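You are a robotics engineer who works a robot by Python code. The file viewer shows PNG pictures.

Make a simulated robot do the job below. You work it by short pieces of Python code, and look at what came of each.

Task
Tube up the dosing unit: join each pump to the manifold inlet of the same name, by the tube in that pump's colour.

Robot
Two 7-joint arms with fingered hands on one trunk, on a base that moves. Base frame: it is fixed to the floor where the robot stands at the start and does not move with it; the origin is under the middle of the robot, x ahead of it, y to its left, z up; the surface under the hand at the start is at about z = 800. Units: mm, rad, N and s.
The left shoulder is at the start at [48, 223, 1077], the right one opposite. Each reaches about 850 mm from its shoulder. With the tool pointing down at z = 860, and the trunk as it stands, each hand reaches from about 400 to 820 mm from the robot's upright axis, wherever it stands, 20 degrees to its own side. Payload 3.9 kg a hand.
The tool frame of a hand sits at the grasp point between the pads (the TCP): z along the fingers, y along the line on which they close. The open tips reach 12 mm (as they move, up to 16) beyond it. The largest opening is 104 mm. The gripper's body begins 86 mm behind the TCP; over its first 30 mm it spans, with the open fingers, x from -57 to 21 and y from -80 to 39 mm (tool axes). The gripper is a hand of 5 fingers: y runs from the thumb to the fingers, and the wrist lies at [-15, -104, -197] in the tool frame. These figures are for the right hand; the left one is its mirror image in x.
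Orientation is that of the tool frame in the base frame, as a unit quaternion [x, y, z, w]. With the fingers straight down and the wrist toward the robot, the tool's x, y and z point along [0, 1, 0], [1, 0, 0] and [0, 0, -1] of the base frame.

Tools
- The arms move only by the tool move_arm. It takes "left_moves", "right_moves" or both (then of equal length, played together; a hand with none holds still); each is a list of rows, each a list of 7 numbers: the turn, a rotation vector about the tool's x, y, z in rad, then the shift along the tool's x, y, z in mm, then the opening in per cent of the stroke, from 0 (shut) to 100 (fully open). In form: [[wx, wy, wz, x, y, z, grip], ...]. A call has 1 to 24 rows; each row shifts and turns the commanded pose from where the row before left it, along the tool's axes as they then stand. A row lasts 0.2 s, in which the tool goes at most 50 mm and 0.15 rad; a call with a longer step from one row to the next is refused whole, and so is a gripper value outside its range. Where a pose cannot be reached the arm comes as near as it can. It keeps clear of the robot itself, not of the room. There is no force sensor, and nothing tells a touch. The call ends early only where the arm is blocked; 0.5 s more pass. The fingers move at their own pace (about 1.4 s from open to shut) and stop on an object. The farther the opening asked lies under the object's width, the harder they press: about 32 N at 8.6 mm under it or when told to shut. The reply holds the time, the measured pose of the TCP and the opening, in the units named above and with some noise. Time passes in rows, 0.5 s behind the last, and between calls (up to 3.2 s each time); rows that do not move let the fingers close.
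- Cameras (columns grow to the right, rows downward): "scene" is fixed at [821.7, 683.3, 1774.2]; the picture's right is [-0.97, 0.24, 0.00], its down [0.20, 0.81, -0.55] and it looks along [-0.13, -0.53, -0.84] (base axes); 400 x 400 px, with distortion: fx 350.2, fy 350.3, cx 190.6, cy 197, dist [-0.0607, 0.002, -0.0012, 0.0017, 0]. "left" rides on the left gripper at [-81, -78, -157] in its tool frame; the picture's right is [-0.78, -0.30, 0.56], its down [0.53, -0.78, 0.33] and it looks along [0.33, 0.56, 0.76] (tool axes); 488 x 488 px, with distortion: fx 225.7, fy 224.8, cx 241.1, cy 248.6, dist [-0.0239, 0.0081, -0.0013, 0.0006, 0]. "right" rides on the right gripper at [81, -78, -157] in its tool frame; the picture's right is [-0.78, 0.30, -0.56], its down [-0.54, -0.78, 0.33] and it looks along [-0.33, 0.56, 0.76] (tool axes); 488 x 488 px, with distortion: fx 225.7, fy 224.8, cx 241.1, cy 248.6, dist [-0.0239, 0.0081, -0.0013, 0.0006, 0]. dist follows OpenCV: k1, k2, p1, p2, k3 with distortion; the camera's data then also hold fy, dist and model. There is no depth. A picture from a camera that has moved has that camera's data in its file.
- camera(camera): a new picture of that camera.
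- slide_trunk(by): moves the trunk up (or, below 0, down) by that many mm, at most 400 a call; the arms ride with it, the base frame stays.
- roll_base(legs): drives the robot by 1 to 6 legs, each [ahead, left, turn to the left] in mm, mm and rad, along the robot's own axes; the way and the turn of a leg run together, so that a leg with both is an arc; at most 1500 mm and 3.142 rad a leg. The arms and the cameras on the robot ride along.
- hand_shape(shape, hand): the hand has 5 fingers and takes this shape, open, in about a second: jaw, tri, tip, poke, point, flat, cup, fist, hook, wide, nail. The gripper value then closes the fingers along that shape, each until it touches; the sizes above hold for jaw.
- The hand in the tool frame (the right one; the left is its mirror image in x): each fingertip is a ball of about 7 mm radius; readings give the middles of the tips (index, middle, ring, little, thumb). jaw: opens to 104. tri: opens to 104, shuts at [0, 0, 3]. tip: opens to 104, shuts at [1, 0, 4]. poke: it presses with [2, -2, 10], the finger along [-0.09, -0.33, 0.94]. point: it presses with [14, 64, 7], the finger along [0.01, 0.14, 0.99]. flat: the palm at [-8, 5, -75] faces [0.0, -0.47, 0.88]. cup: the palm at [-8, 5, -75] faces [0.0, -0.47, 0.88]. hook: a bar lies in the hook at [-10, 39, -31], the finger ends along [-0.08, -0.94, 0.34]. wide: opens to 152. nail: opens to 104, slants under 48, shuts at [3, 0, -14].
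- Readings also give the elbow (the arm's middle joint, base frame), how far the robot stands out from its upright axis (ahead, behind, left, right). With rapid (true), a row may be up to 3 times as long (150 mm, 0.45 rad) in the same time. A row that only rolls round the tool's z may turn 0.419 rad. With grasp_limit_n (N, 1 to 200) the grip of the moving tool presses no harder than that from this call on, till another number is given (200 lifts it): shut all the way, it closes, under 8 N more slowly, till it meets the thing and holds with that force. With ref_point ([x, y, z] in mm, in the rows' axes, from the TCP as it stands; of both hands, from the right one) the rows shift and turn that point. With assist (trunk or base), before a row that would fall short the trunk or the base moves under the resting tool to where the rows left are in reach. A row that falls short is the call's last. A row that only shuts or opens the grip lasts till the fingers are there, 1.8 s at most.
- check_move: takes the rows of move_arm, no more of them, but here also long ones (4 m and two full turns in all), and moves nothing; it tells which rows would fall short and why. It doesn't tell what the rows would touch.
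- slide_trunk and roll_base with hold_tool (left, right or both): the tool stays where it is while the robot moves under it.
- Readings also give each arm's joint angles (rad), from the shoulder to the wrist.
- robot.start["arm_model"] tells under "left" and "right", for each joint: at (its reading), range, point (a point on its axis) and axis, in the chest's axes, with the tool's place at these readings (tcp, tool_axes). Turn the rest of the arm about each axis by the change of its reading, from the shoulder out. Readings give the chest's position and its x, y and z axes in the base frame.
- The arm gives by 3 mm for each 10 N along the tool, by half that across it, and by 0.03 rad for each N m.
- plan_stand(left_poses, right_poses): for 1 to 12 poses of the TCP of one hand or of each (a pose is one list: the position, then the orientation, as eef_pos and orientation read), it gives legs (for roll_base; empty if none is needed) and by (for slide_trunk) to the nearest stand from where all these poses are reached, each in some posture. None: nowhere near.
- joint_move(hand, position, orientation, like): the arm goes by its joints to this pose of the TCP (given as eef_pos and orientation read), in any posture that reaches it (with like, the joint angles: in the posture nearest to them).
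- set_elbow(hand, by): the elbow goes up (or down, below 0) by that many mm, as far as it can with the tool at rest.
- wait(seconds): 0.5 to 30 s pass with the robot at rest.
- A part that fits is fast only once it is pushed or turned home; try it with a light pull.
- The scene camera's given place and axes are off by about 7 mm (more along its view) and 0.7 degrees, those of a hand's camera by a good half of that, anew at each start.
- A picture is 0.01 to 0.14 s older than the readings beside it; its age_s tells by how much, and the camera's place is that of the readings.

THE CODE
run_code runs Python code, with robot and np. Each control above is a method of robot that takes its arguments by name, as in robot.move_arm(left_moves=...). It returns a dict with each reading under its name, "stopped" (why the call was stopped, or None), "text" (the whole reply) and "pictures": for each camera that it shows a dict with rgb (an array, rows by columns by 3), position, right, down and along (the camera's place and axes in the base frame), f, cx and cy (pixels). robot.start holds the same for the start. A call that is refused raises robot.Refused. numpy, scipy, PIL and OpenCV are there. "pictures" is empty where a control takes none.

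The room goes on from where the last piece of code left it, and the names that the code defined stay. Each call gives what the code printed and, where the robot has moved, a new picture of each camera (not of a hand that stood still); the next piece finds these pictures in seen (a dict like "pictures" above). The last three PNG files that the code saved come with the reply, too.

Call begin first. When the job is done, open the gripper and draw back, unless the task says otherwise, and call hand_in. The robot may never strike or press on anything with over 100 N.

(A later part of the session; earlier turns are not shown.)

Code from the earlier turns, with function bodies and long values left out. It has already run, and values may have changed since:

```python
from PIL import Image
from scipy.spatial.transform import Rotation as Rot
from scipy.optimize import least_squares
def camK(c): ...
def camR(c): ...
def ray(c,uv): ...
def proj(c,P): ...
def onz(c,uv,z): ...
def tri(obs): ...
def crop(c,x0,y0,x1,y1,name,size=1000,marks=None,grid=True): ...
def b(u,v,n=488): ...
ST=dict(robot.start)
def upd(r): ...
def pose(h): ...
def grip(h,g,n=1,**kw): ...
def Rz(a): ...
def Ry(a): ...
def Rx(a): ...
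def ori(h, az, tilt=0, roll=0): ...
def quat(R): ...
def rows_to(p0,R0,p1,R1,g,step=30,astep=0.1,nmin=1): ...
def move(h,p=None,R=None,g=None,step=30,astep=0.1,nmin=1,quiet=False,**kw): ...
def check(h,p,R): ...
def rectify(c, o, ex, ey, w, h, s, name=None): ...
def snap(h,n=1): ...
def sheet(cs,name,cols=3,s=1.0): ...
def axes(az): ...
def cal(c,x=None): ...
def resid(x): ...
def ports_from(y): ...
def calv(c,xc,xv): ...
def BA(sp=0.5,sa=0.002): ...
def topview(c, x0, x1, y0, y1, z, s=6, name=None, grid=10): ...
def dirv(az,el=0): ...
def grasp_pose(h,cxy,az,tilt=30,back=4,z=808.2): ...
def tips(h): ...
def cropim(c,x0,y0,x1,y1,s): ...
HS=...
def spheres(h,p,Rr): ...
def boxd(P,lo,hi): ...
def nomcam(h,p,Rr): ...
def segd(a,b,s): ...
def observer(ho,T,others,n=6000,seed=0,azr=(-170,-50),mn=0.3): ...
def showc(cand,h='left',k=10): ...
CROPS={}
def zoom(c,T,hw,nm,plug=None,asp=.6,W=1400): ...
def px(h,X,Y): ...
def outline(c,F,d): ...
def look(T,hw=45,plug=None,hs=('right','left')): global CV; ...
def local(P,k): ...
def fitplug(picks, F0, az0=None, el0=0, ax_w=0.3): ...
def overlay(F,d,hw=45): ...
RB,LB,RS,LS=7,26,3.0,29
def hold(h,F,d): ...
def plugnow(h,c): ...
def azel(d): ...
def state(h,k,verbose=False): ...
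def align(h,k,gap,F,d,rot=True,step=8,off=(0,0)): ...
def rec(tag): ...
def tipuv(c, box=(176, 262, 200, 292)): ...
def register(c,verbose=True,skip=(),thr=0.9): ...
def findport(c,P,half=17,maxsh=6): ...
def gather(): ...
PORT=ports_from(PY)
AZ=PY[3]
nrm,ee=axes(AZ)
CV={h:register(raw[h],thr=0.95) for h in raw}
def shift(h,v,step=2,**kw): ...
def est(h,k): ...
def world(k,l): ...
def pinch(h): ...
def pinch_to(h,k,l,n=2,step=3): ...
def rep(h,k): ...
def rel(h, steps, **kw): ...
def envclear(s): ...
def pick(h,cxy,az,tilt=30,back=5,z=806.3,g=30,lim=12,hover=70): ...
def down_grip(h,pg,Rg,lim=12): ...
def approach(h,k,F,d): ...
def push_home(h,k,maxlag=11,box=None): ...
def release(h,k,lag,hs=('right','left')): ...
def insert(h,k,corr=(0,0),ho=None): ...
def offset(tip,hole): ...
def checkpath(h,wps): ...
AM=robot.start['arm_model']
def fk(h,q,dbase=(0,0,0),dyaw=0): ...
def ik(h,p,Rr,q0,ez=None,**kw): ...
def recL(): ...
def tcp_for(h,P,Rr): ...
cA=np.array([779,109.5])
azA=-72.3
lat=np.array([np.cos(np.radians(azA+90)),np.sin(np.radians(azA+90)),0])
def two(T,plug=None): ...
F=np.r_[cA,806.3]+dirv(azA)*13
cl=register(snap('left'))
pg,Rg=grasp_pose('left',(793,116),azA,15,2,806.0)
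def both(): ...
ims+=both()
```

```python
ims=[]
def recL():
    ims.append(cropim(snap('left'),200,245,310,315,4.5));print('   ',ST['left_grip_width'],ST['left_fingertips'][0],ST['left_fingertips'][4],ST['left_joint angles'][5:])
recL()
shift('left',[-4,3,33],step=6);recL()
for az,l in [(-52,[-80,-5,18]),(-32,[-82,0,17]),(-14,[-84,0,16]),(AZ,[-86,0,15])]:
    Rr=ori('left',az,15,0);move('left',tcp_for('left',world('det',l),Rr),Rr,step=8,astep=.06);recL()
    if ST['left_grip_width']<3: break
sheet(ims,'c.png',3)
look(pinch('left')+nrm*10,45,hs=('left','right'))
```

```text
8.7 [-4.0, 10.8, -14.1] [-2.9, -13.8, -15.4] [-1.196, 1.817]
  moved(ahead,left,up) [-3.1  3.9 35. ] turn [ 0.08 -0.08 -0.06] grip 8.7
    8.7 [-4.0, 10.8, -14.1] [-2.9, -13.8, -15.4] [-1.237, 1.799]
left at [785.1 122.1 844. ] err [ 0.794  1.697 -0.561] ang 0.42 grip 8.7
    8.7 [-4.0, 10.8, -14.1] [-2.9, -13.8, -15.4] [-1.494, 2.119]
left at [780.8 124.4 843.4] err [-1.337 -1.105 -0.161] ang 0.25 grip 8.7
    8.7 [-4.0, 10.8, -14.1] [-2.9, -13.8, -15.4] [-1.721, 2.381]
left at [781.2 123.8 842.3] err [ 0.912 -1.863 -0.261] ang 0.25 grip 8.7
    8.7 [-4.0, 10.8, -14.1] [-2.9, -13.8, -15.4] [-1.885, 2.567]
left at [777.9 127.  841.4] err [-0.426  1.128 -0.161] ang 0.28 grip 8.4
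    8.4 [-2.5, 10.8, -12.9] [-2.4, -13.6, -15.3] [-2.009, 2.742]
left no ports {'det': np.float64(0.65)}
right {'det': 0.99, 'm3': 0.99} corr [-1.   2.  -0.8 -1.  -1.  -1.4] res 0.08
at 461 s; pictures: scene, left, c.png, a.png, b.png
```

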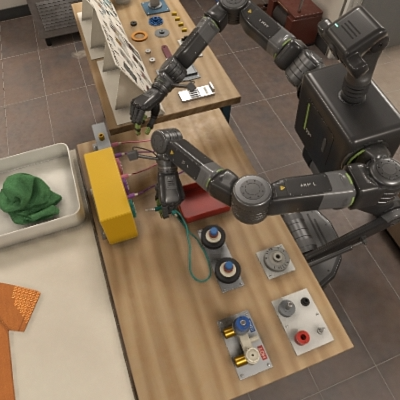

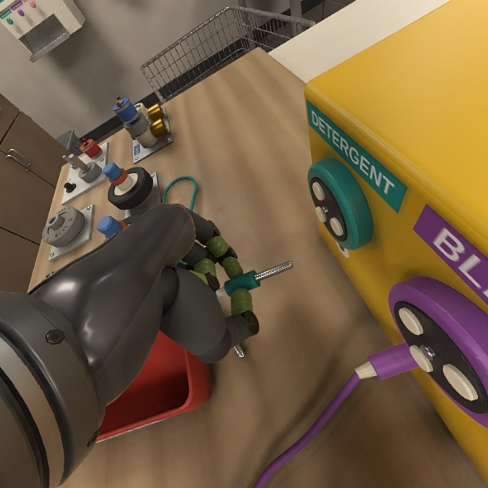

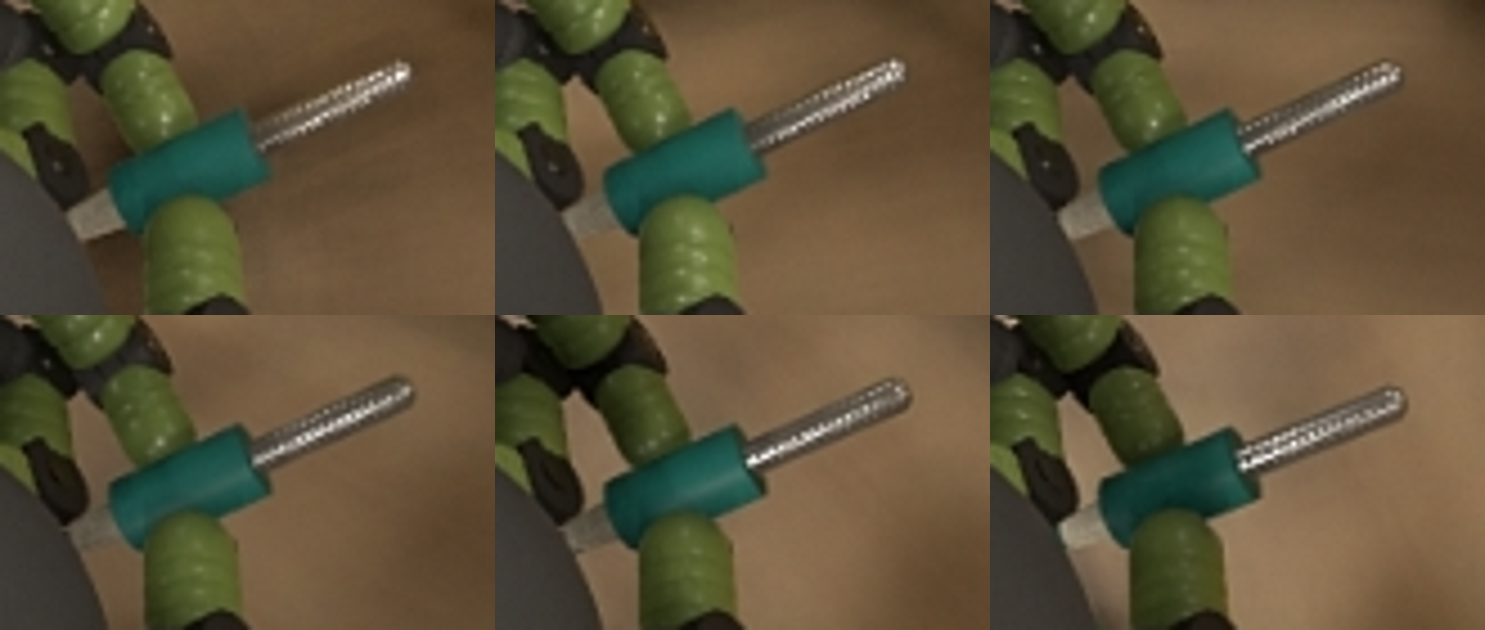

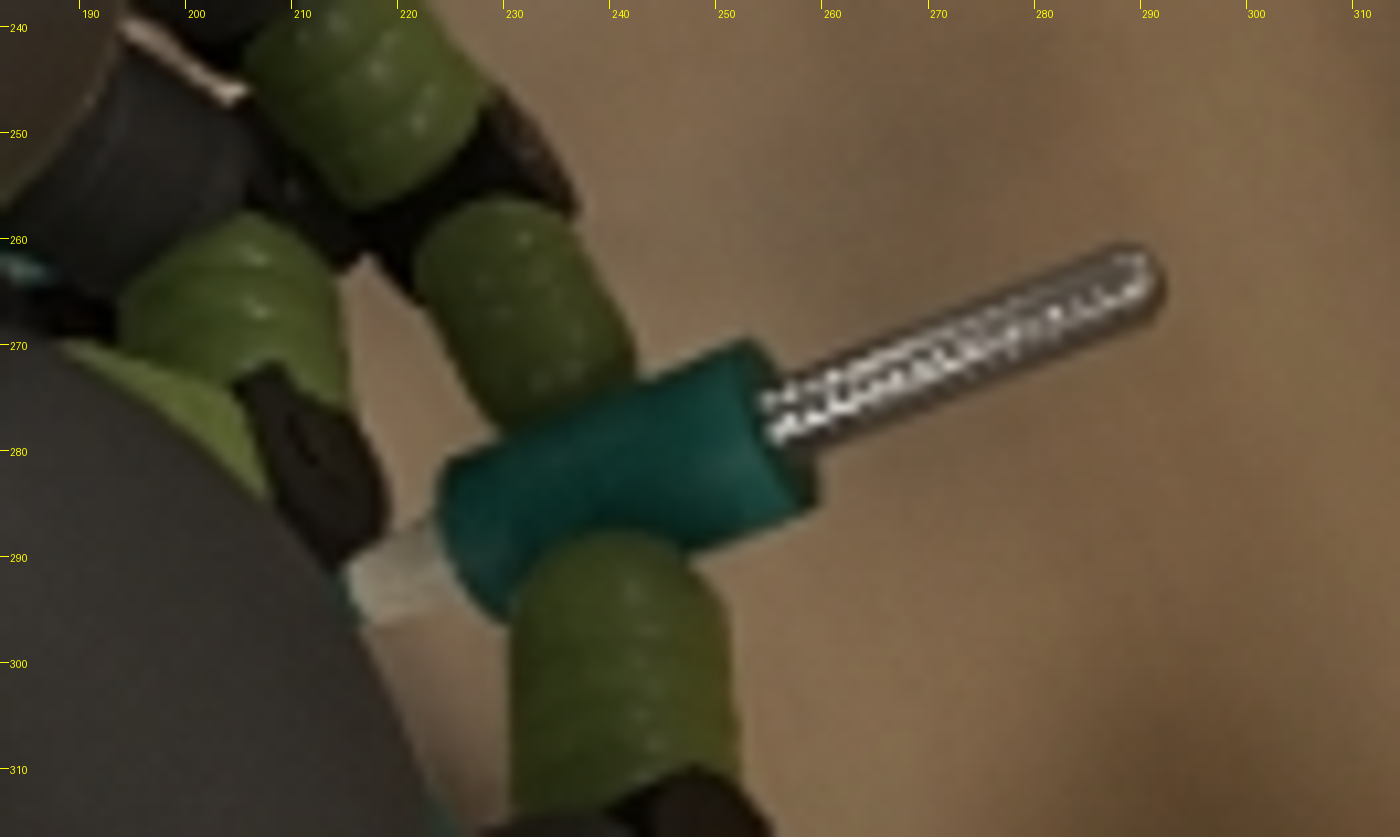

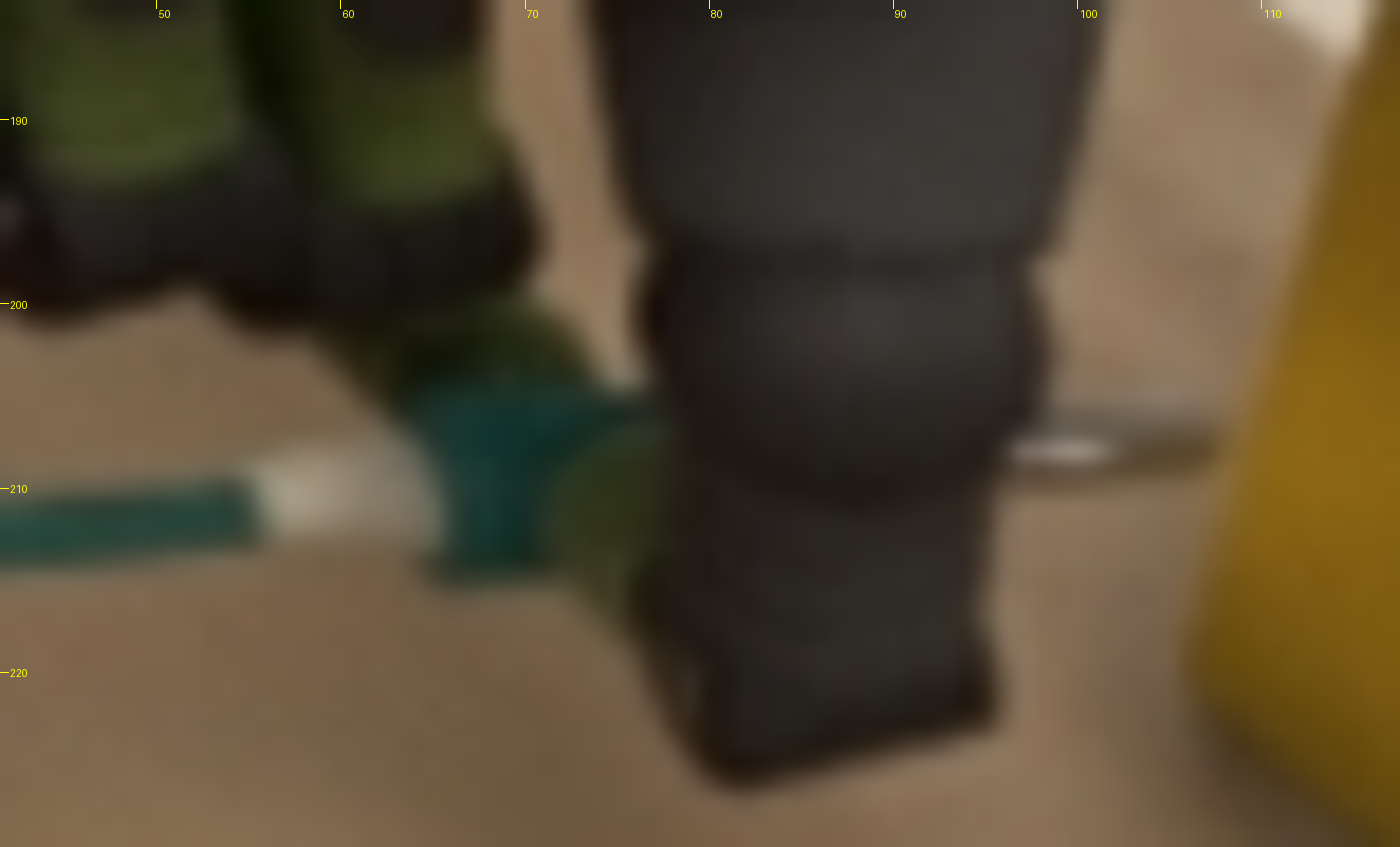

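```python
F,d=fitplug({'left':[(26,1122,282),(0,780,420),(-26,475,545)],'right':[(26,1195,445),(-26,425,492),(-36,255,512)]},pinch('left'))
print('tip',local(F+d*LS,'det'));hold('left',F,d)
def est2(h,k):
    c=cal(snap(h));F,d=plugnow(h,c);print('  tip',local(F+d*LS,k).round(1),azel(d),'grip',ST[h+'_grip_width'],ST[h+'_joint angles'][5:]);return c,F,d
align('left','det',30,F,d);c,F,d=est2('left','det')
align('left','det',16,F,d,rot=False,step=5);c,F,d=est2('left','det')
align('left','det',9,F,d,rot=False,step=3);c,F,d=est2('left','det')
look(F+d*5,50,(F,d),hs=('left','right'))
sav=dict(CROPS);zoom(CV['left'],PORT['ble']-nrm*25,30,'c.png',(PORT['ble'],nrm),W=900);CROPS.update(sav)
```

```text
fit [792.736 127.637 853.898  -0.595   6.531] res [-0.03  0.04  0.39  0.19  0.49  0.12 -0.68 -0.26 -0.3   0.09 -0.27 -0.36]
tip [-41.652  -2.42   15.834]
  tip [-28.2   0.5  -0.6] [5.21 0.24] grip 8.5 [-1.993, 2.597]
  tip [-17.   -2.6   1.2] [5.29 0.41] grip 8.6 [-1.951, 2.522]
  tip [-9.7  3.3  0.3] [5.25 0.36] grip 8.6 [-1.927, 2.482]
left no ports {'det': np.float64(0.23)}
right {'det': 0.72, 'm3': 0.99} corr [-0.4  1.6 -1.2 -1.2 -0.9 -0.5] res 0.11
at 468 s; pictures: scene, left, a.png, b.png, c.png
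```

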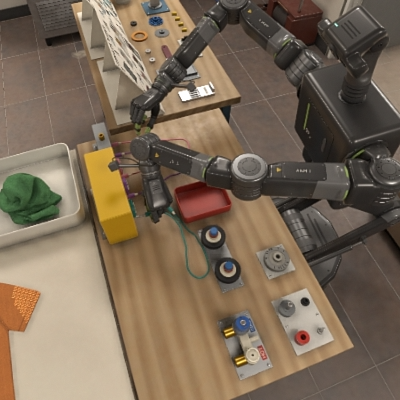

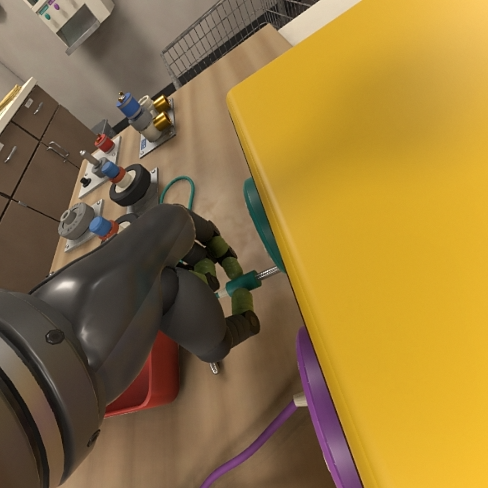

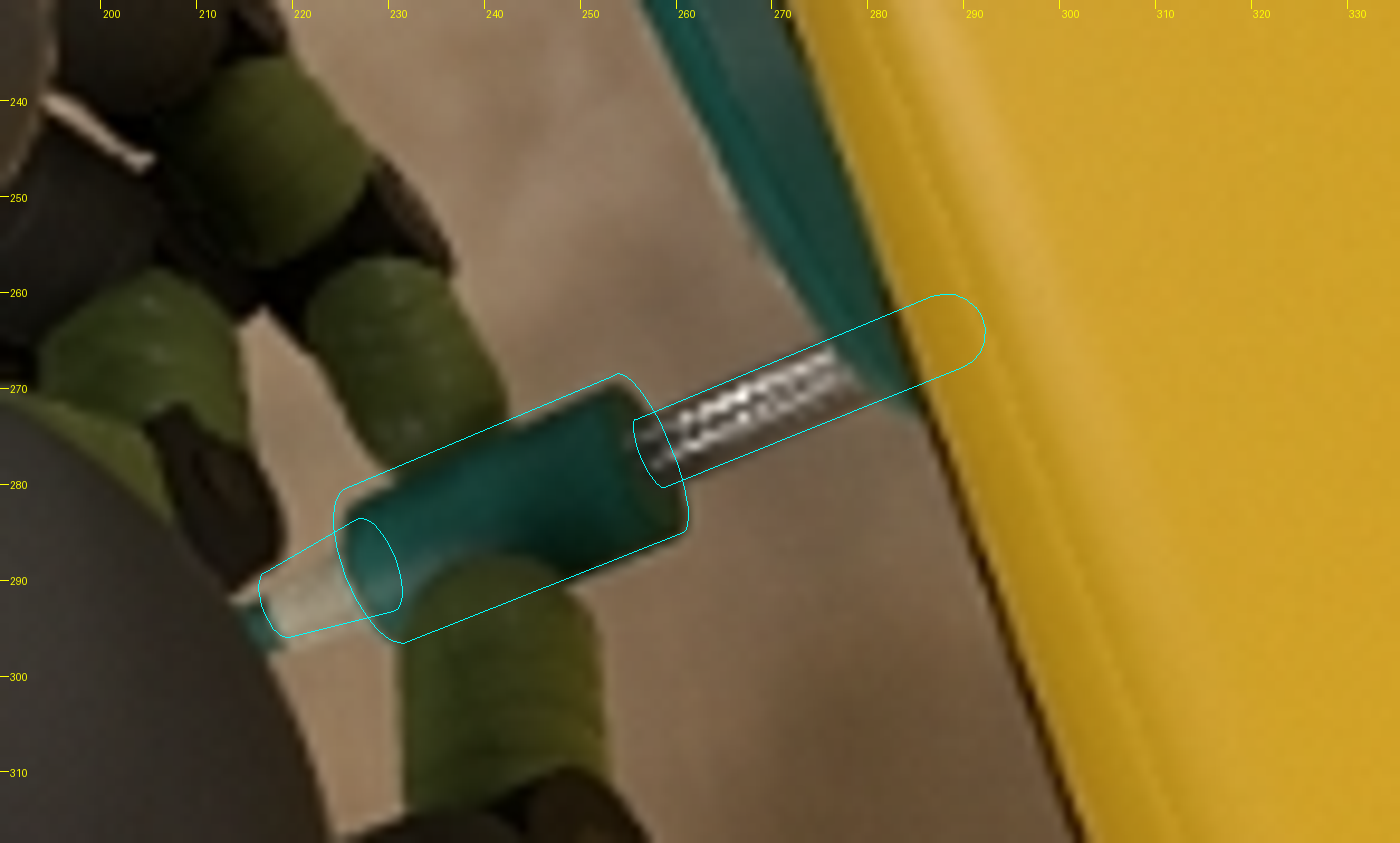

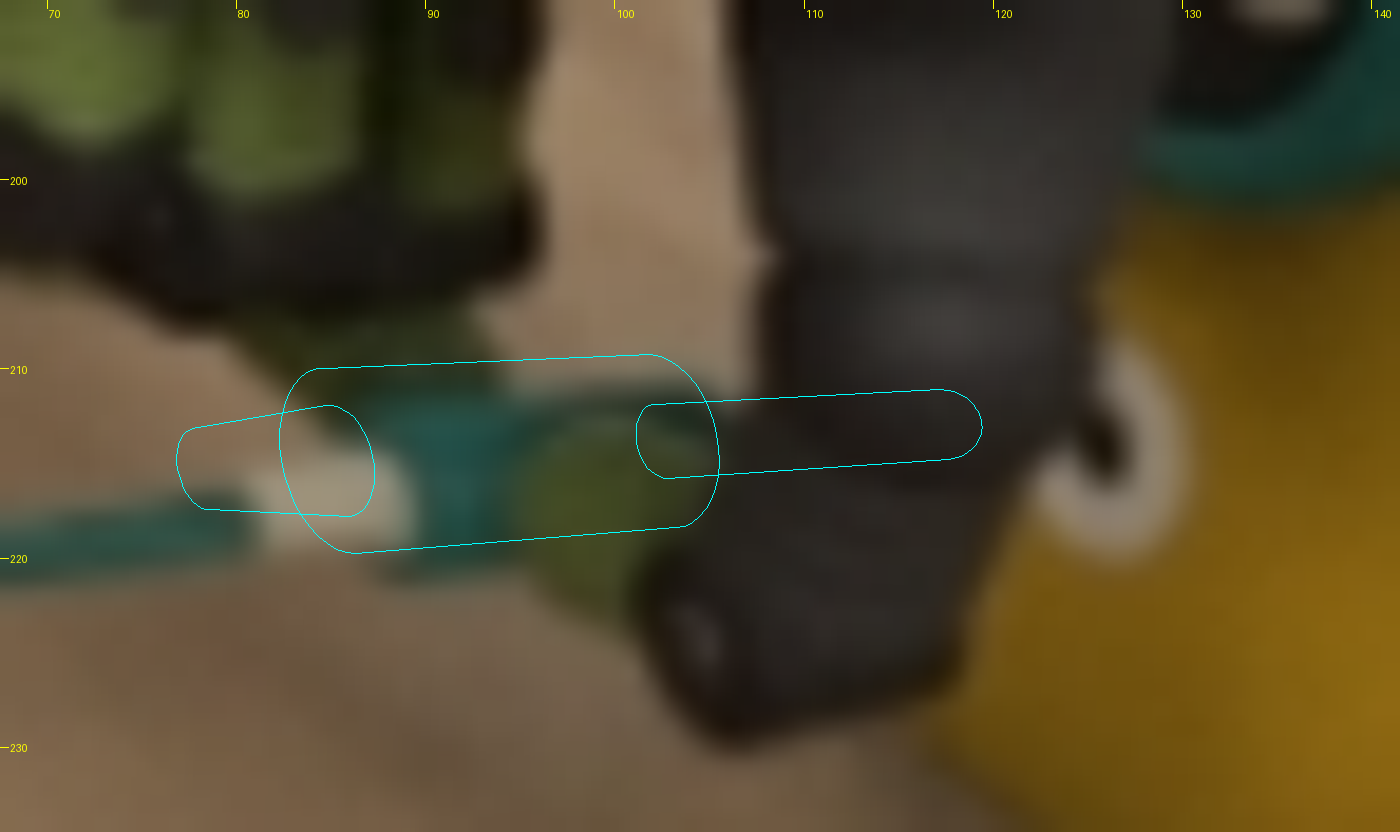

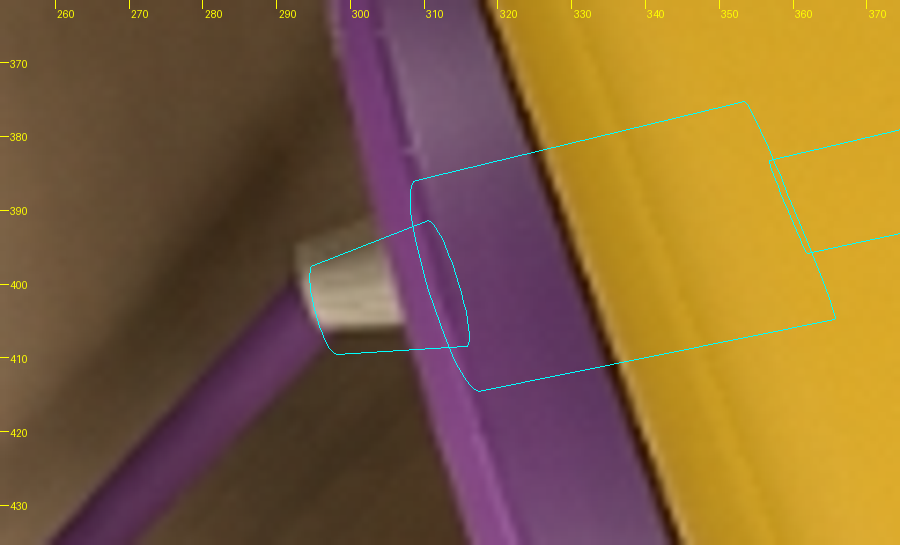

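```python
cl=snap('left');cr=snap('right')
Image.fromarray(cl['rgb']).resize((976,976),Image.BICUBIC).save('a.png')
Image.fromarray(cr['rgb']).resize((976,976),Image.BICUBIC).save('b.png')
print({k:v for k,v in ST.items() if k not in('pictures','text')})
```

```text
{'stopped': None, 'time_s': 467.5, 'left_eef_pos': [808.1, 130.6, 828.8], 'left_orientation': [-0.092, 0.993, 0.009, 0.076], 'left_grip_width': 8.6, 'left_shape': 'nail', 'left_fingertips': [[-2.5, 10.8, -12.9], [8.0, -3.3, -56.3], [25.1, -5.0, -64.2], [36.5, -5.3, -68.4], [-2.4, -13.6, -15.3]], 'left_joint angles': [1.628, -0.284, -1.614, 0.463, 1.044, -1.927, 2.482], 'left_elbow': [547.1, 211.4, 1048.9], 'right_eef_pos': [776.0, -124.3, 933.9], 'right_orientation': [0.451, 0.84, 0.296, 0.054], 'right_grip_width': 24.5, 'right_shape': 'tip', 'right_fingertips': [[-0.3, 19.8, 3.7], [-7.9, -2.7, -47.0], [-25.1, -6.6, -54.5], [-37.7, -8.3, -61.8], [0.0, -19.9, 2.9]], 'right_joint angles': [2.3, 1.051, -2.473, 1.803, -2.302, -0.141, -2.063], 'right_elbow': [392.8, -401.6, 1157.0], 'trunk travel left (down, up)': [-195.0, 197.0], 'robot x, y, heading': [188.5, 99.3, -0.0], 'stands out': [646.0, 416.0, 288.0, 582.0], 'chest position': [201.1, 95.8, 1079.1], 'chest axes': [[0.9901, 0.0016, -0.14], [-0.0012, 1.0, 0.0024], [0.14, -0.0022, 0.9901]], 'arm_model': {'left': {'at': [1.8326, 0.7367, -0.70721, 1.52856, 1.12975, -2.01271, 0.52395], 'range': [[-1.15192, 2.96706], [-0.40143, 2.56563], [-2.56563, 2.56563], [0.03491, 2.51327], [-2.86234, 2.86234], [-2.00713, 2.00713], [-3.00197, 3.00197]], 'point': [[37.5, 153.1, 0.5], [37.5, 222.6, 0.5], [107.8, 288.6, 19.5], [276.2, 433.1, 80.9], [314.7, 403.1, 166.8], [366.8, 310.0, 342.6], [405.6, 310.0, 303.6]], 'axis': [[0.0001, -1.0, -0.0004], [-0.261, -0.0004, 0.9653],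 [-0.7149, -0.6719, -0.1936], [0.6627, -0.5628, -0.494], [-0.253, 0.4526, -0.855], [-0.3545, -0.8657, -0.3534], [-0.7056, -0.0004, 0.7087]], 'slides': [False, False, False, False, False, False, False], 'tcp': [497.2, 295.1, 161.5], 'tool_axes': [[-0.0001, 1.0, 0.0005], [0.9906, 0.0, 0.137], [0.137, 0.0005, -0.9906]]}, 'right': {'at': [2.00277, 0.57683, -1.054, 1.41668, -1.91812, 1.82858, -2.42339], 'range': [[-1.15192, 2.96706], [-0.40143, 2.56563], [-2.56563, 2.56563], [0.03491, 2.51327], [-2.86234, 2.86234], [-2.00713, 2.00713], [-3.00197, 3.00197]], 'point': [[37.5, -154.0, 0.3], [37.5, -223.5, 0.3], [112.3, -277.1, 34.9], [291.1, -387.6, 128.7], [338.0, -339.1, 200.9], [407.2, -208.3, 343.6], [446.0, -208.3, 304.6]], 'axis': [[0.0001, -1.0, -0.0004], [0.4206, 0.0004, -0.9072], [0.7605, -0.5455, 0.3524], [-0.6101, -0.4144, 0.6753], [0.3365, 0.6361, 0.6944], [-0.4669, 0.7531, -0.4636], [0.705, 0.0005, -0.7092]], 'slides': [False, False, False, False, False, False, False], 'tcp': [537.5, -193.2, 162.5], 'tool_axes': [[-0.0003, 1.0, 0.0004], [0.9907, 0.0002, 0.1363], [0.1363, 0.0004, -0.9907]]}}, "right joints allow a turn about the tool's z of": [6.109, -1.222], "left joints allow a turn about the tool's z of": [2.618, 0.0]}
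at 468 s; pictures: a.png, b.png
```

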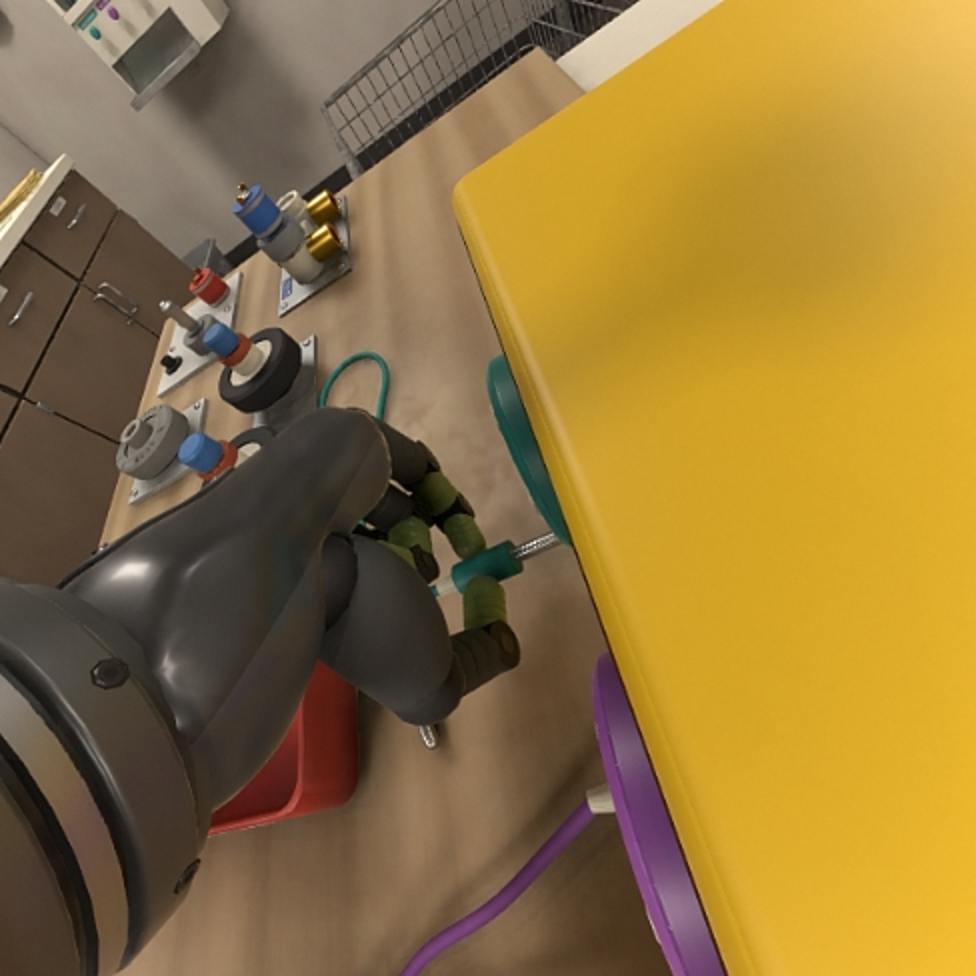

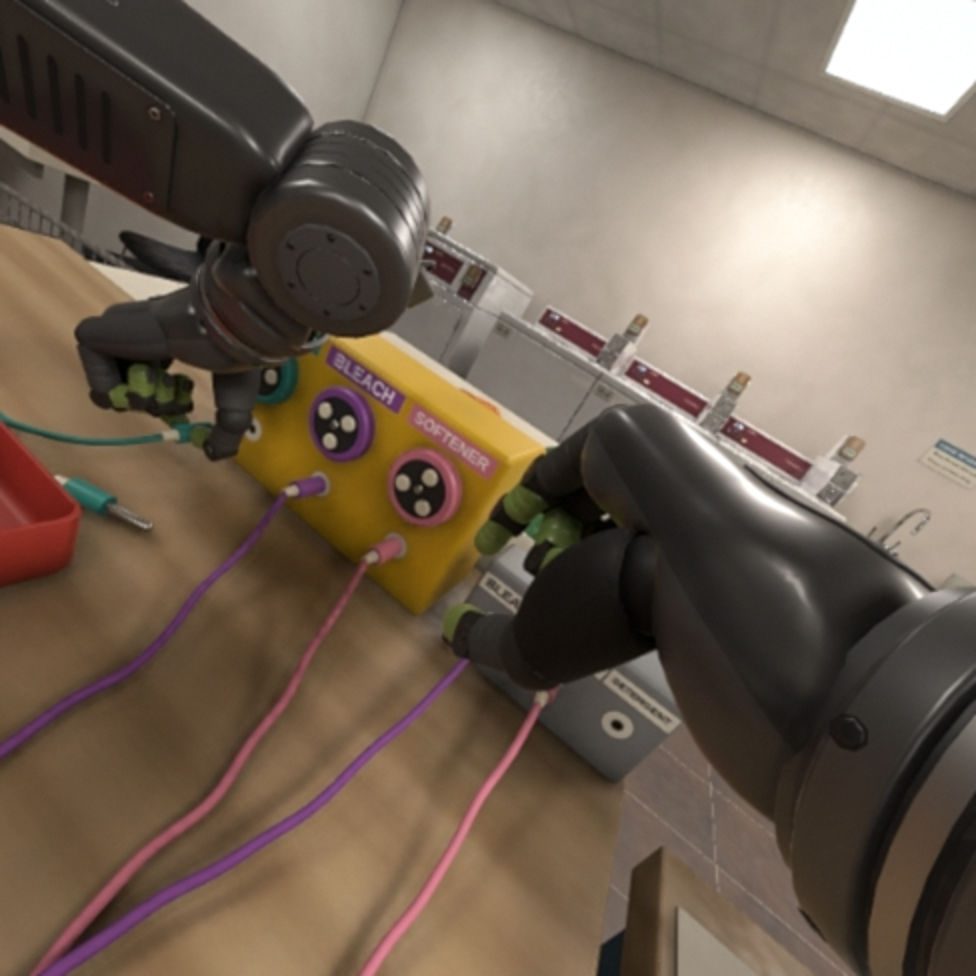

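```python
print(HS)
print(cr['position'],local(cr['position'],'det'),local(cl['position'],'det'))
pl,Rl=pose('left');print(local(pl+Rl@np.array([15,-104,-197]),'det'))
```

```text
[[   0.   18.   -5.   13.]
 [   0.  -18.   -5.   13.]
 [   0.   32.  -35.   16.]
 [ -25.   15.  -45.   28.]
 [ -15.   15.  -75.   40.]
 [   5.  -35.  -40.   22.]
 [   0.  -35.  -75.   30.]
 [ -15.  -25. -110.   45.]
 [ -15.  -70. -160.   45.]
 [ -15. -104. -197.   58.]
 [  81.  -78. -157.   28.]
 [  50.  -85. -165.   20.]]
[ 615.7 -163.9 1035.3] [-272.815 -274.001  193.938] [  7.411 -70.237 155.538]
[ -89.469 -106.501  179.439]
at 468 s; pictures: none, as the robot has not moved
```

```python
def armsph(h,q=None,p=None,Rr=None):
    if q is None: q=np.array(ST[h+'_joint angles'])
    a,B,pts=fk(h,q)
    if p is None: p,Rr=a,B
    s=spheres(h,p,Rr);el=pts[3];wr=p+Rr@np.array([15 if h=='left' else -15,-104,-197])
    f=np.array([np.r_[el+(wr-el)*t,52] for t in np.linspace(0,1,7)])
    return np.r_[s,f]
def ssd(a,b): return (np.linalg.norm(a[:,None,:3]-b[None,:,:3],axis=2)-a[:,None,3]-b[None,:,3]).min()
def losclear(o,T,s):
    v=T-o;L=np.linalg.norm(v);v=v/L;t=np.clip((s[:,:3]-o)@v,0,L);return (np.linalg.norm(o+t[:,None]*v-s[:,:3],axis=1)-s[:,3]).min()
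def signd(s):
    # sign + second table: plane y<-320
    return (s[:,1]+320-s[:,3])[(s[:,0]>600)].min() if (s[:,0]>600).any() else 999
LA=armsph('left');T=PORT['det']-nrm*12
c0=cal(cr);Rc_t=camR(c0)@cr['tR'];pc_t=cr['tR'].T@(c0['position']-cr['tp'])
rng=np.random.default_rng(0);res=[]
lim=np.array(AM['right']['range']);q0=np.array(ST['right_joint angles'])
for i in range(150000):
    cp=world('det',[rng.uniform(-160,-60),rng.uniform(-330,-170),rng.uniform(20,170)])
    az,ti,ro=rng.uniform(90,190),rng.uniform(-20,90),rng.uniform(-80,40)
    Rr=ori('right',az,ti,ro);p=cp-Rr@pc_t
    v=Rc_t@Rr.T@(T-cp)
    if v[2]<=0 or max(abs(v[0]/v[2]),abs(v[1]/v[2]))>0.9: continue
    s=spheres('right',p,Rr)
    if (s[:,2]-s[:,3]).min()<868: continue
    if envclear(s)<22 or signd(s)<25 or ssd(s,LA)<25: continue
    if losclear(cp,T,s[:9])<8 or losclear(cp,T,LA)<2: continue
    l=local(cp,'det');ang=np.degrees(np.arctan2(-l[0]-12,np.hypot(l[1],l[2])))
    res.append((np.linalg.norm(T-cp)/ (1/ (v[2]/np.linalg.norm(v)))+3*ang+0.4*l[2],p,Rr,(az,ti,ro),l,ang,v[:2]/v[2]))
res.sort(key=lambda x:x[0]);print(len(res))
n=0;cands=[]
for r in res[:250]:
    q,el=ik('right',r[1],r[2],q0)
    a,B,_=fk('right',q)
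    if np.linalg.norm(a-r[1])>2 or (q<lim[:,0]+.08).any() or (q>lim[:,1]-.08).any(): continue
    s=armsph('right',q,r[1],r[2])
    print(round(r[0]),r[1].round(),np.round(r[3]),r[4].round(),round(r[5]),r[6].round(2),q.round(2),el.round(),'env',round(envclear(s)),round(signd(s)),round(ssd(s,LA)));n+=1;cands.append(r)
    if n>14: break
```

```text
4
330 [ 897.    6. 1027.] [153.  12. -72.] [-114. -264.  164.] 18 [-0.89  0.8 ] [ 1.69  0.31 -2.17  0.45 -2.17 -1.33 -1.88] [ 555. -212. 1056.] env 26 53 29
343 [ 882.   -5. 1034.] [143.  23. -74.] [-128. -273.  165.] 20 [-0.83  0.88] [ 1.72  0.41 -2.13  0.63 -2.16 -1.3  -1.92] [ 546. -242. 1066.] env 31 34 27
343 [ 881.  -16. 1031.] [153.  18. -76.] [-120. -292.  155.] 18 [-0.8   0.84] [ 1.62  0.26 -2.18  0.25 -2.11 -1.52 -1.76] [ 557. -196. 1032.] env 26 32 36
376 [ 868.  -24. 1023.] [124.  47. -71.] [-138. -297.  160.] 21 [-0.6   0.84] [ 1.69  0.45 -2.14  0.64 -2.15 -1.35 -1.8 ] [ 541. -253. 1058.] env 24 21 26
at 468 s; pictures: none, as the robot has not moved
```

```python
import time
def env2(s):
    P=s[:,:3]
    d=np.minimum.reduce([boxd(P,[-14,-45,800],[80,208,958]),boxd(P,[0,-228,800],[50,-68,895]),boxd(P,[-316,100,800],[-148,226,838]),boxd(P,[-255,265,800],[-165,470,875]),P[:,2]-808,
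      boxd(P,[-130,-160,800],[0,95,850])])
    return (d-s[:,3]).min()
res=[]
t0=time.time()
while time.time()-t0<50:
    cp=world('det',[rng.uniform(-200,-60),rng.uniform(-380,-170),rng.uniform(20,170)])
    l=local(cp,'det');ang=np.degrees(np.arctan2(-l[0]-12,-l[1]))
    if ang>30: continue
    az,ti,ro=rng.uniform(60,220),rng.uniform(-40,90),rng.uniform(-100,40)
    Rr=ori('right',az,ti,ro);p=cp-Rr@pc_t
    v=Rc_t@Rr.T@(T-cp)
    if v[2]<=0 or max(abs(v[0]/v[2]),abs(v[1]/v[2]))>0.95: continue
    s=spheres('right',p,Rr)
    if env2(s)<15 or signd(s)<20 or ssd(s,LA)<15: continue
    if losclear(cp,T,s[:9])<0 or losclear(cp,T,LA)<-2: continue
    res.append((np.linalg.norm(T-cp)*(v[2]/np.linalg.norm(v))+2*ang+0.5*l[2],p,Rr,(az,ti,ro),l,ang,v[:2]/v[2]))
res.sort(key=lambda x:x[0]);print(len(res))
n=0;cands=[]
for r in res[:250]:
    q,el=ik('right',r[1],r[2],q0)
    a,B,_=fk('right',q)
    if np.linalg.norm(a-r[1])>2 or (q<lim[:,0]+.08).any() or (q>lim[:,1]-.08).any(): continue
    s=armsph('right',q,r[1],r[2])
    print(n,round(r[0]),r[1].round(),np.round(r[3]),r[4].round(),round(r[5]),r[6].round(2),q.round(2),el.round(),'env',round(env2(s)),round(signd(s)),round(ssd(s,LA)));n+=1;cands.append(r)
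    if n>19: break
```

```text
41
0 342 [ 877.   -1. 1022.] [167.  -4. -73.] [-135. -265.  149.] 25 [-0.87  0.73] [ 1.73  0.45 -2.12  0.72 -2.19 -1.26 -2.09] [ 542. -253. 1070.] env 21 28 23
1 342 [ 857.  -31. 1022.] [173. -16. -78.] [-168. -275.  129.] 29 [-0.95  0.74] [ 1.72  0.62 -2.06  0.99 -2.13 -1.19 -2.33] [ 516. -303. 1068.] env 27 -12 21
2 348 [ 870.   16. 1028.] [203. -35. -62.] [-118. -269.  155.] 21 [-0.86  0.57] [ 1.75  0.31 -2.22  0.46 -2.28 -1.47 -2.12] [ 556. -211. 1073.] env 31 56 15
3 349 [ 887.    4. 1021.] [147.  15. -70.] [-132. -256.  163.] 25 [-0.84  0.76] [ 1.75  0.45 -2.13  0.76 -2.18 -1.16 -2.01] [ 541. -254. 1076.] env 21 29 25
4 355 [ 880.  -13. 1025.] [134.  26. -72.] [-147. -263.  163.] 27 [-0.85  0.81] [ 1.76  0.55 -2.1   0.91 -2.13 -1.09 -2.08] [ 528. -283. 1078.] env 25 7 26
5 356 [ 859.  -12. 1036.] [169.   7. -77.] [-123. -300.  156.] 20 [-0.67  0.89] [ 1.59  0.21 -2.15  0.13 -2.15 -1.66 -1.7 ] [ 559. -180. 1025.] env 34 34 16
6 364 [ 872.    0. 1022.] [166.   4. -71.] [-125. -280.  159.] 22 [-0.71  0.71] [ 1.7   0.34 -2.19  0.48 -2.21 -1.43 -1.89] [ 553. -221. 1060.] env 22 43 24
7 366 [ 856.  -29. 1015.] [112.  49. -74.] [-171. -277.  142.] 30 [-0.7   0.85] [ 1.71  0.62 -2.06  1.01 -2.07 -1.16 -2.12] [ 516. -303. 1063.] env 26 -11 20
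8 370 [ 881.   -5. 1020.] [133.  35. -68.] [-130. -275.  169.] 23 [-0.67  0.79] [ 1.73  0.42 -2.16  0.66 -2.18 -1.25 -1.83] [ 544. -246. 1068.] env 21 31 27
9 398 [ 888.   -5. 1008.] [191. -29. -50.] [-119. -281.  170.] 21 [-0.75  0.23] [ 1.85  0.36 -2.31  0.57 -2.4  -1.3  -2.14] [ 549. -230. 1103.] env 22 40 25
10 415 [873. -42. 996.] [183. -40. -43.] [-170. -275.  152.] 30 [-0.77 -0.05] [ 2.    0.69 -2.22  1.21 -2.44 -0.75 -2.51] [ 494. -323. 1136.] env 15 -11 17
11 415 [716. -28. 926.] [220. -25. -63.] [-198. -335.   64.] 29 [0.06 0.65] [ 1.7   0.51 -2.27  0.84 -2.52 -1.8  -2.25] [ 533. -272. 1057.] env 20 8 16
12 423 [779. -20. 905.] [209. -27. -56.] [-175. -320.   57.] 27 [-0.13  0.35] [ 1.68  0.46 -2.29  0.72 -2.48 -1.61 -2.31] [ 539. -259. 1051.] env 23 16 16
13 425 [663. -35. 943.] [217.   0. -50.] [-191. -335.  142.] 28 [0.44 0.81] [ 1.9   0.45 -2.4   0.95 -2.74 -1.88 -2.08] [ 537. -258. 1115.] env 70 30 16
14 452 [798. -21. 891.] [184.  -9. -49.] [-183. -306.   82.] 29 [-0.11  0.16] [ 1.78  0.52 -2.35  0.89 -2.5  -1.32 -2.19] [ 531. -277. 1079.] env 17 4 17
at 468 s; pictures: none, as the robot has not moved
```

```python
from scipy.optimize import minimize
def mk(x):
    cp=world('det',x[:3]);Rr=ori('right',*x[3:]);return cp,cp-Rr@pc_t,Rr
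def signd2(s):
    # distance to the sign (slanted panel, y<-320) and 2nd table
    P=s[:,:3];a=np.array([673,811.]);b=np.array([818,1070.]);v=b-a
    t=np.clip((P[:,[0,2]]-a)@v/(v@v),0,1);dxz=np.linalg.norm(P[:,[0,2]]-a-t[:,None]*v,axis=1)
    return (np.hypot(np.maximum(dxz-15,0),np.maximum(P[:,1]+320,0))-s[:,3]).min()
def cost(x,verb=False):
    cp,p,Rr=mk(x);v=Rc_t@Rr.T@(T-cp);s=spheres('right',p,Rr)
    ang=np.degrees(np.arctan2(-x[0]-12,-x[1]))
    c=[env2(s)-22,signd2(s)-25,ssd(s,LA)-20,losclear(cp,T,s[:9])-5,losclear(cp,T,LA)+0,100*(0.85-max(abs(v[0]/v[2]),abs(v[1]/v[2]))),3*(26-ang)]
    if verb: print(np.round(c,1),v[:2]/v[2],ang)
    return np.linalg.norm(T-cp)*(v[2]/np.linalg.norm(v))+0.6*x[2]+10*np.sum(np.maximum(-np.array(c),0))
for j in [0,11,12,14]:
    r=cands[j];s=minimize(cost,np.r_[r[4],r[3]],method='Nelder-Mead',options=dict(maxfev=4000,initial_simplex=np.r_[r[4],r[3]]+np.r_[np.zeros((1,6)),np.eye(6)*8]))
    print(j,s.x.round(),round(s.fun));cost(s.x,True);cp,p,Rr=mk(s.x);q,el=ik('right',p,Rr,q0);print('   ',p.round(),q.round(2),el.round(),'arm sign',round(signd2(armsph('right',q,p,Rr))))
    globals()['X%d'%j]=s.x
```

```text
0 [-132. -269.  141.  170.   -3.  -77.] 294
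[ 0.  35.9  0.  44.3  4.5 -0.   5.9] [-0.85  0.85] 24.0419932147532
    [ 871.    0. 1027.] [ 1.68  0.4  -2.11  0.61 -2.16 -1.38 -2.04] [ 547. -238. 1055.] arm sign 49
11 [-177. -338.   40.  247.  -37.  -30.] 307
[ 0.  42.5 48.9 12.4 12.9  0.  -0. ] [0.248 0.85 ] 26.000001706197654
    [678. -33. 853.] [ 1.83  0.44 -2.43  0.95 -2.93 -1.75 -2.77] [ 540. -256. 1094.] arm sign 59
12 [-164. -316.   43.  214.  -44.  -46.] 362
[ 0.   2.8  0.  17.  12.5 59.2  1.1] [-0.258  0.191] 25.62560949346996
    [813. -25. 902.] [ 1.71  0.5  -2.27  0.77 -2.5  -1.45 -2.56] [ 534. -270. 1059.] arm sign 18
14 [-176. -336.   72.  235.  -61.  -90.] 311
[-0.   0.   7.6 42.5  9.8  0.   0. ] [-0.549  0.85 ] 25.99998715287095
    [812. -70. 992.] [ 1.53  0.49 -2.06  0.59 -2.1  -1.71 -2.02] [ 530. -265. 1011.] arm sign 2
at 468 s; pictures: none, as the robot has not moved
```

```python
from scipy.spatial.transform import Slerp
def pathclear(h,wps,other=None):
    p0,R0=pose(h);q=np.array(ST[h+'_joint angles']);out=[]
    for p,Rr in wps:
        sl=Slerp([0,1],Rot.from_matrix([R0,Rr]))
        for t in np.linspace(0,1,7)[1:]:
            pp=p0+(np.array(p)-p0)*t;RR=sl(t).as_matrix();q,_=ik(h,pp,RR,q);s=armsph(h,q,pp,RR)
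            out.append((round(env2(s)),round(signd2(s)),round(ssd(s,other)) if other is not None else 0))
        p0,R0=np.array(p,float),Rr
    print(out)
cp,pA,RA=mk([-136,-275,143,170,-3,-77]);cost(np.array([-136,-275,143,170,-3,-77.]),True)
wps=[(pA+[-75,-40,0],RA),(pA,RA)]
pathclear('right',wps,LA);print(checkpath('right',wps))
```

```text
[ 2.1 29.5 -0.4 44.2  4.4  1.5  5.2] [-0.818  0.835] 24.271046231349693
[(73, 61, 64), (71, 42, 48), (75, 22, 32), (77, 3, 17), (78, -6, 5), (75, 4, -3), (69, 10, -6), (57, 14, -6), (47, 20, -3), (37, 28, 3), (30, 36, 11), (24, 43, 20)]
every row is in reach
at 468 s; pictures: scene
```

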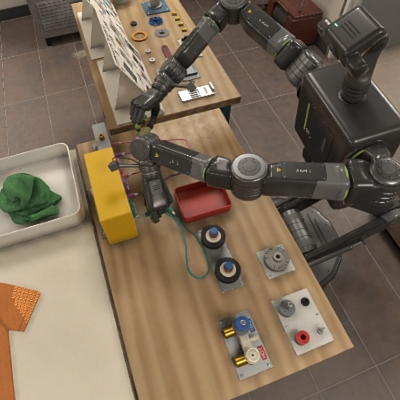

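```python
def pclear(h,poses,other,n=6):
    m=[];q=np.array(ST[h+'_joint angles'])
    for (p0,R0),(p,Rr) in zip(poses[:-1],poses[1:]):
        sl=Slerp([0,1],Rot.from_matrix([R0,Rr]))(np.linspace(0,1,n+1)[1:]).as_matrix()
        for t,RR in zip(np.linspace(0,1,n+1)[1:],sl):
            pp=p0+(p-p0)*t;s=spheres(h,pp,RR);wr=s[9,:3];el=np.array([520,-280,1090.]) if h=='right' else np.array(ST['left_elbow'])
            s=np.r_[s,[np.r_[wr+(el-wr)*k,52] for k in(.15,.3,.45)]]
            m.append(min(env2(s),signd2(s),ssd(s,other)))
    return np.array(m)
def optpath(h,pg,Rg,other,nv=2,cap=30):
    p0,R0=pose(h);sl=Slerp([0,1],Rot.from_matrix([R0,Rg]))
    base=[(p0+(pg-p0)*t,sl(t).as_matrix()) for t in np.linspace(0,1,nv+2)[1:-1]]
    def ps(x): return [(p0,R0)]+[(b[0]+x[6*i:6*i+3],Rot.from_rotvec(x[6*i+3:6*i+6]/200).as_matrix()@b[1]) for i,b in enumerate(base)]+[(pg,Rg)]
    s=least_squares(lambda x:np.r_[np.maximum(cap-pclear(h,ps(x),other),0),0.03*x],np.zeros(6*nv),diff_step=None,max_nfev=60)
    print(pclear(h,ps(s.x),other).round());return ps(s.x)[1:]
wps=optpath('right',pA,RA,LA)
print([w[0].round() for w in wps]);pathclear('right',wps,LA);print(checkpath('right',wps))
```

```text
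[69. 61. 53. 46. 38. 30. 32. 37. 34. 32. 31. 33. 31. 30. 30. 32. 28. 20.]
[array([805., -80., 987.]), array([ 928.,  -47., 1042.]), array([ 866.,   -4., 1027.])]
[(71, 75, 69), (65, 73, 61), (60, 71, 53), (57, 69, 46), (57, 67, 38), (58, 65, 30), (49, 54, 32), (37, 44, 39), (34, 37, 46), (41, 32, 51), (48, 31, 59), (55, 33, 70), (49, 31, 61), (43, 29, 53), (38, 28, 44), (33, 31, 36), (28, 37, 28), (24, 43, 20)]
every row is in reach
at 468 s; pictures: scene
```

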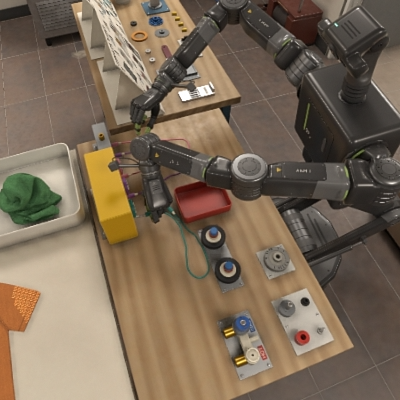

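```python
for p,Rr in wps:
    r=move('right',p,Rr,step=15,astep=.07)
    print(ST['right_elbow'],ST['right_joint angles'],round(signd2(armsph('right'))))
    if r['stopped']:break
upd(robot.wait(seconds=0.5))
cr=snap('right');Image.fromarray(cr['rgb']).resize((976,976),Image.BICUBIC).save('c.png')
c,F,d=est2('left','det')
look(PORT['det']-nrm*25,60,None,('left','right'))
```

```text
right at [805.4 -79.3 986.8] err [ 0.511  0.2   -0.437] ang 0.17 grip 24.5
[415.5, -391.2, 1127.8] [2.073, 1.021, -2.161, 1.703, -2.227, -0.269, -2.196] 68
right at [ 925.5  -45.3 1043.5] err [-2.25   1.366  1.117] ang 0.04 grip 24.5
[505.5, -299.1, 1128.2] [1.946, 0.63, -2.11, 1.052, -2.283, -0.634, -2.037] 34
right at [ 868.    -3.1 1026.1] err [ 1.661  1.378 -1.071] ang 0.4 grip 24.5
[542.8, -247.9, 1051.1] [1.662, 0.445, -1.97, 0.654, -2.3, -1.353, -2.021] 42
  tip [-7.9  2.8  0.1] [5.22 0.34] grip 8.8 [-1.927, 2.48]
left no ports {'det': np.float64(0.16)}
right {'det': 0.99} corr [-3.7  0.4 -0.1 -0.4 -1.4 -1. ] res 0.07
at 475 s; pictures: scene, right, c.png, a.png, b.png
```

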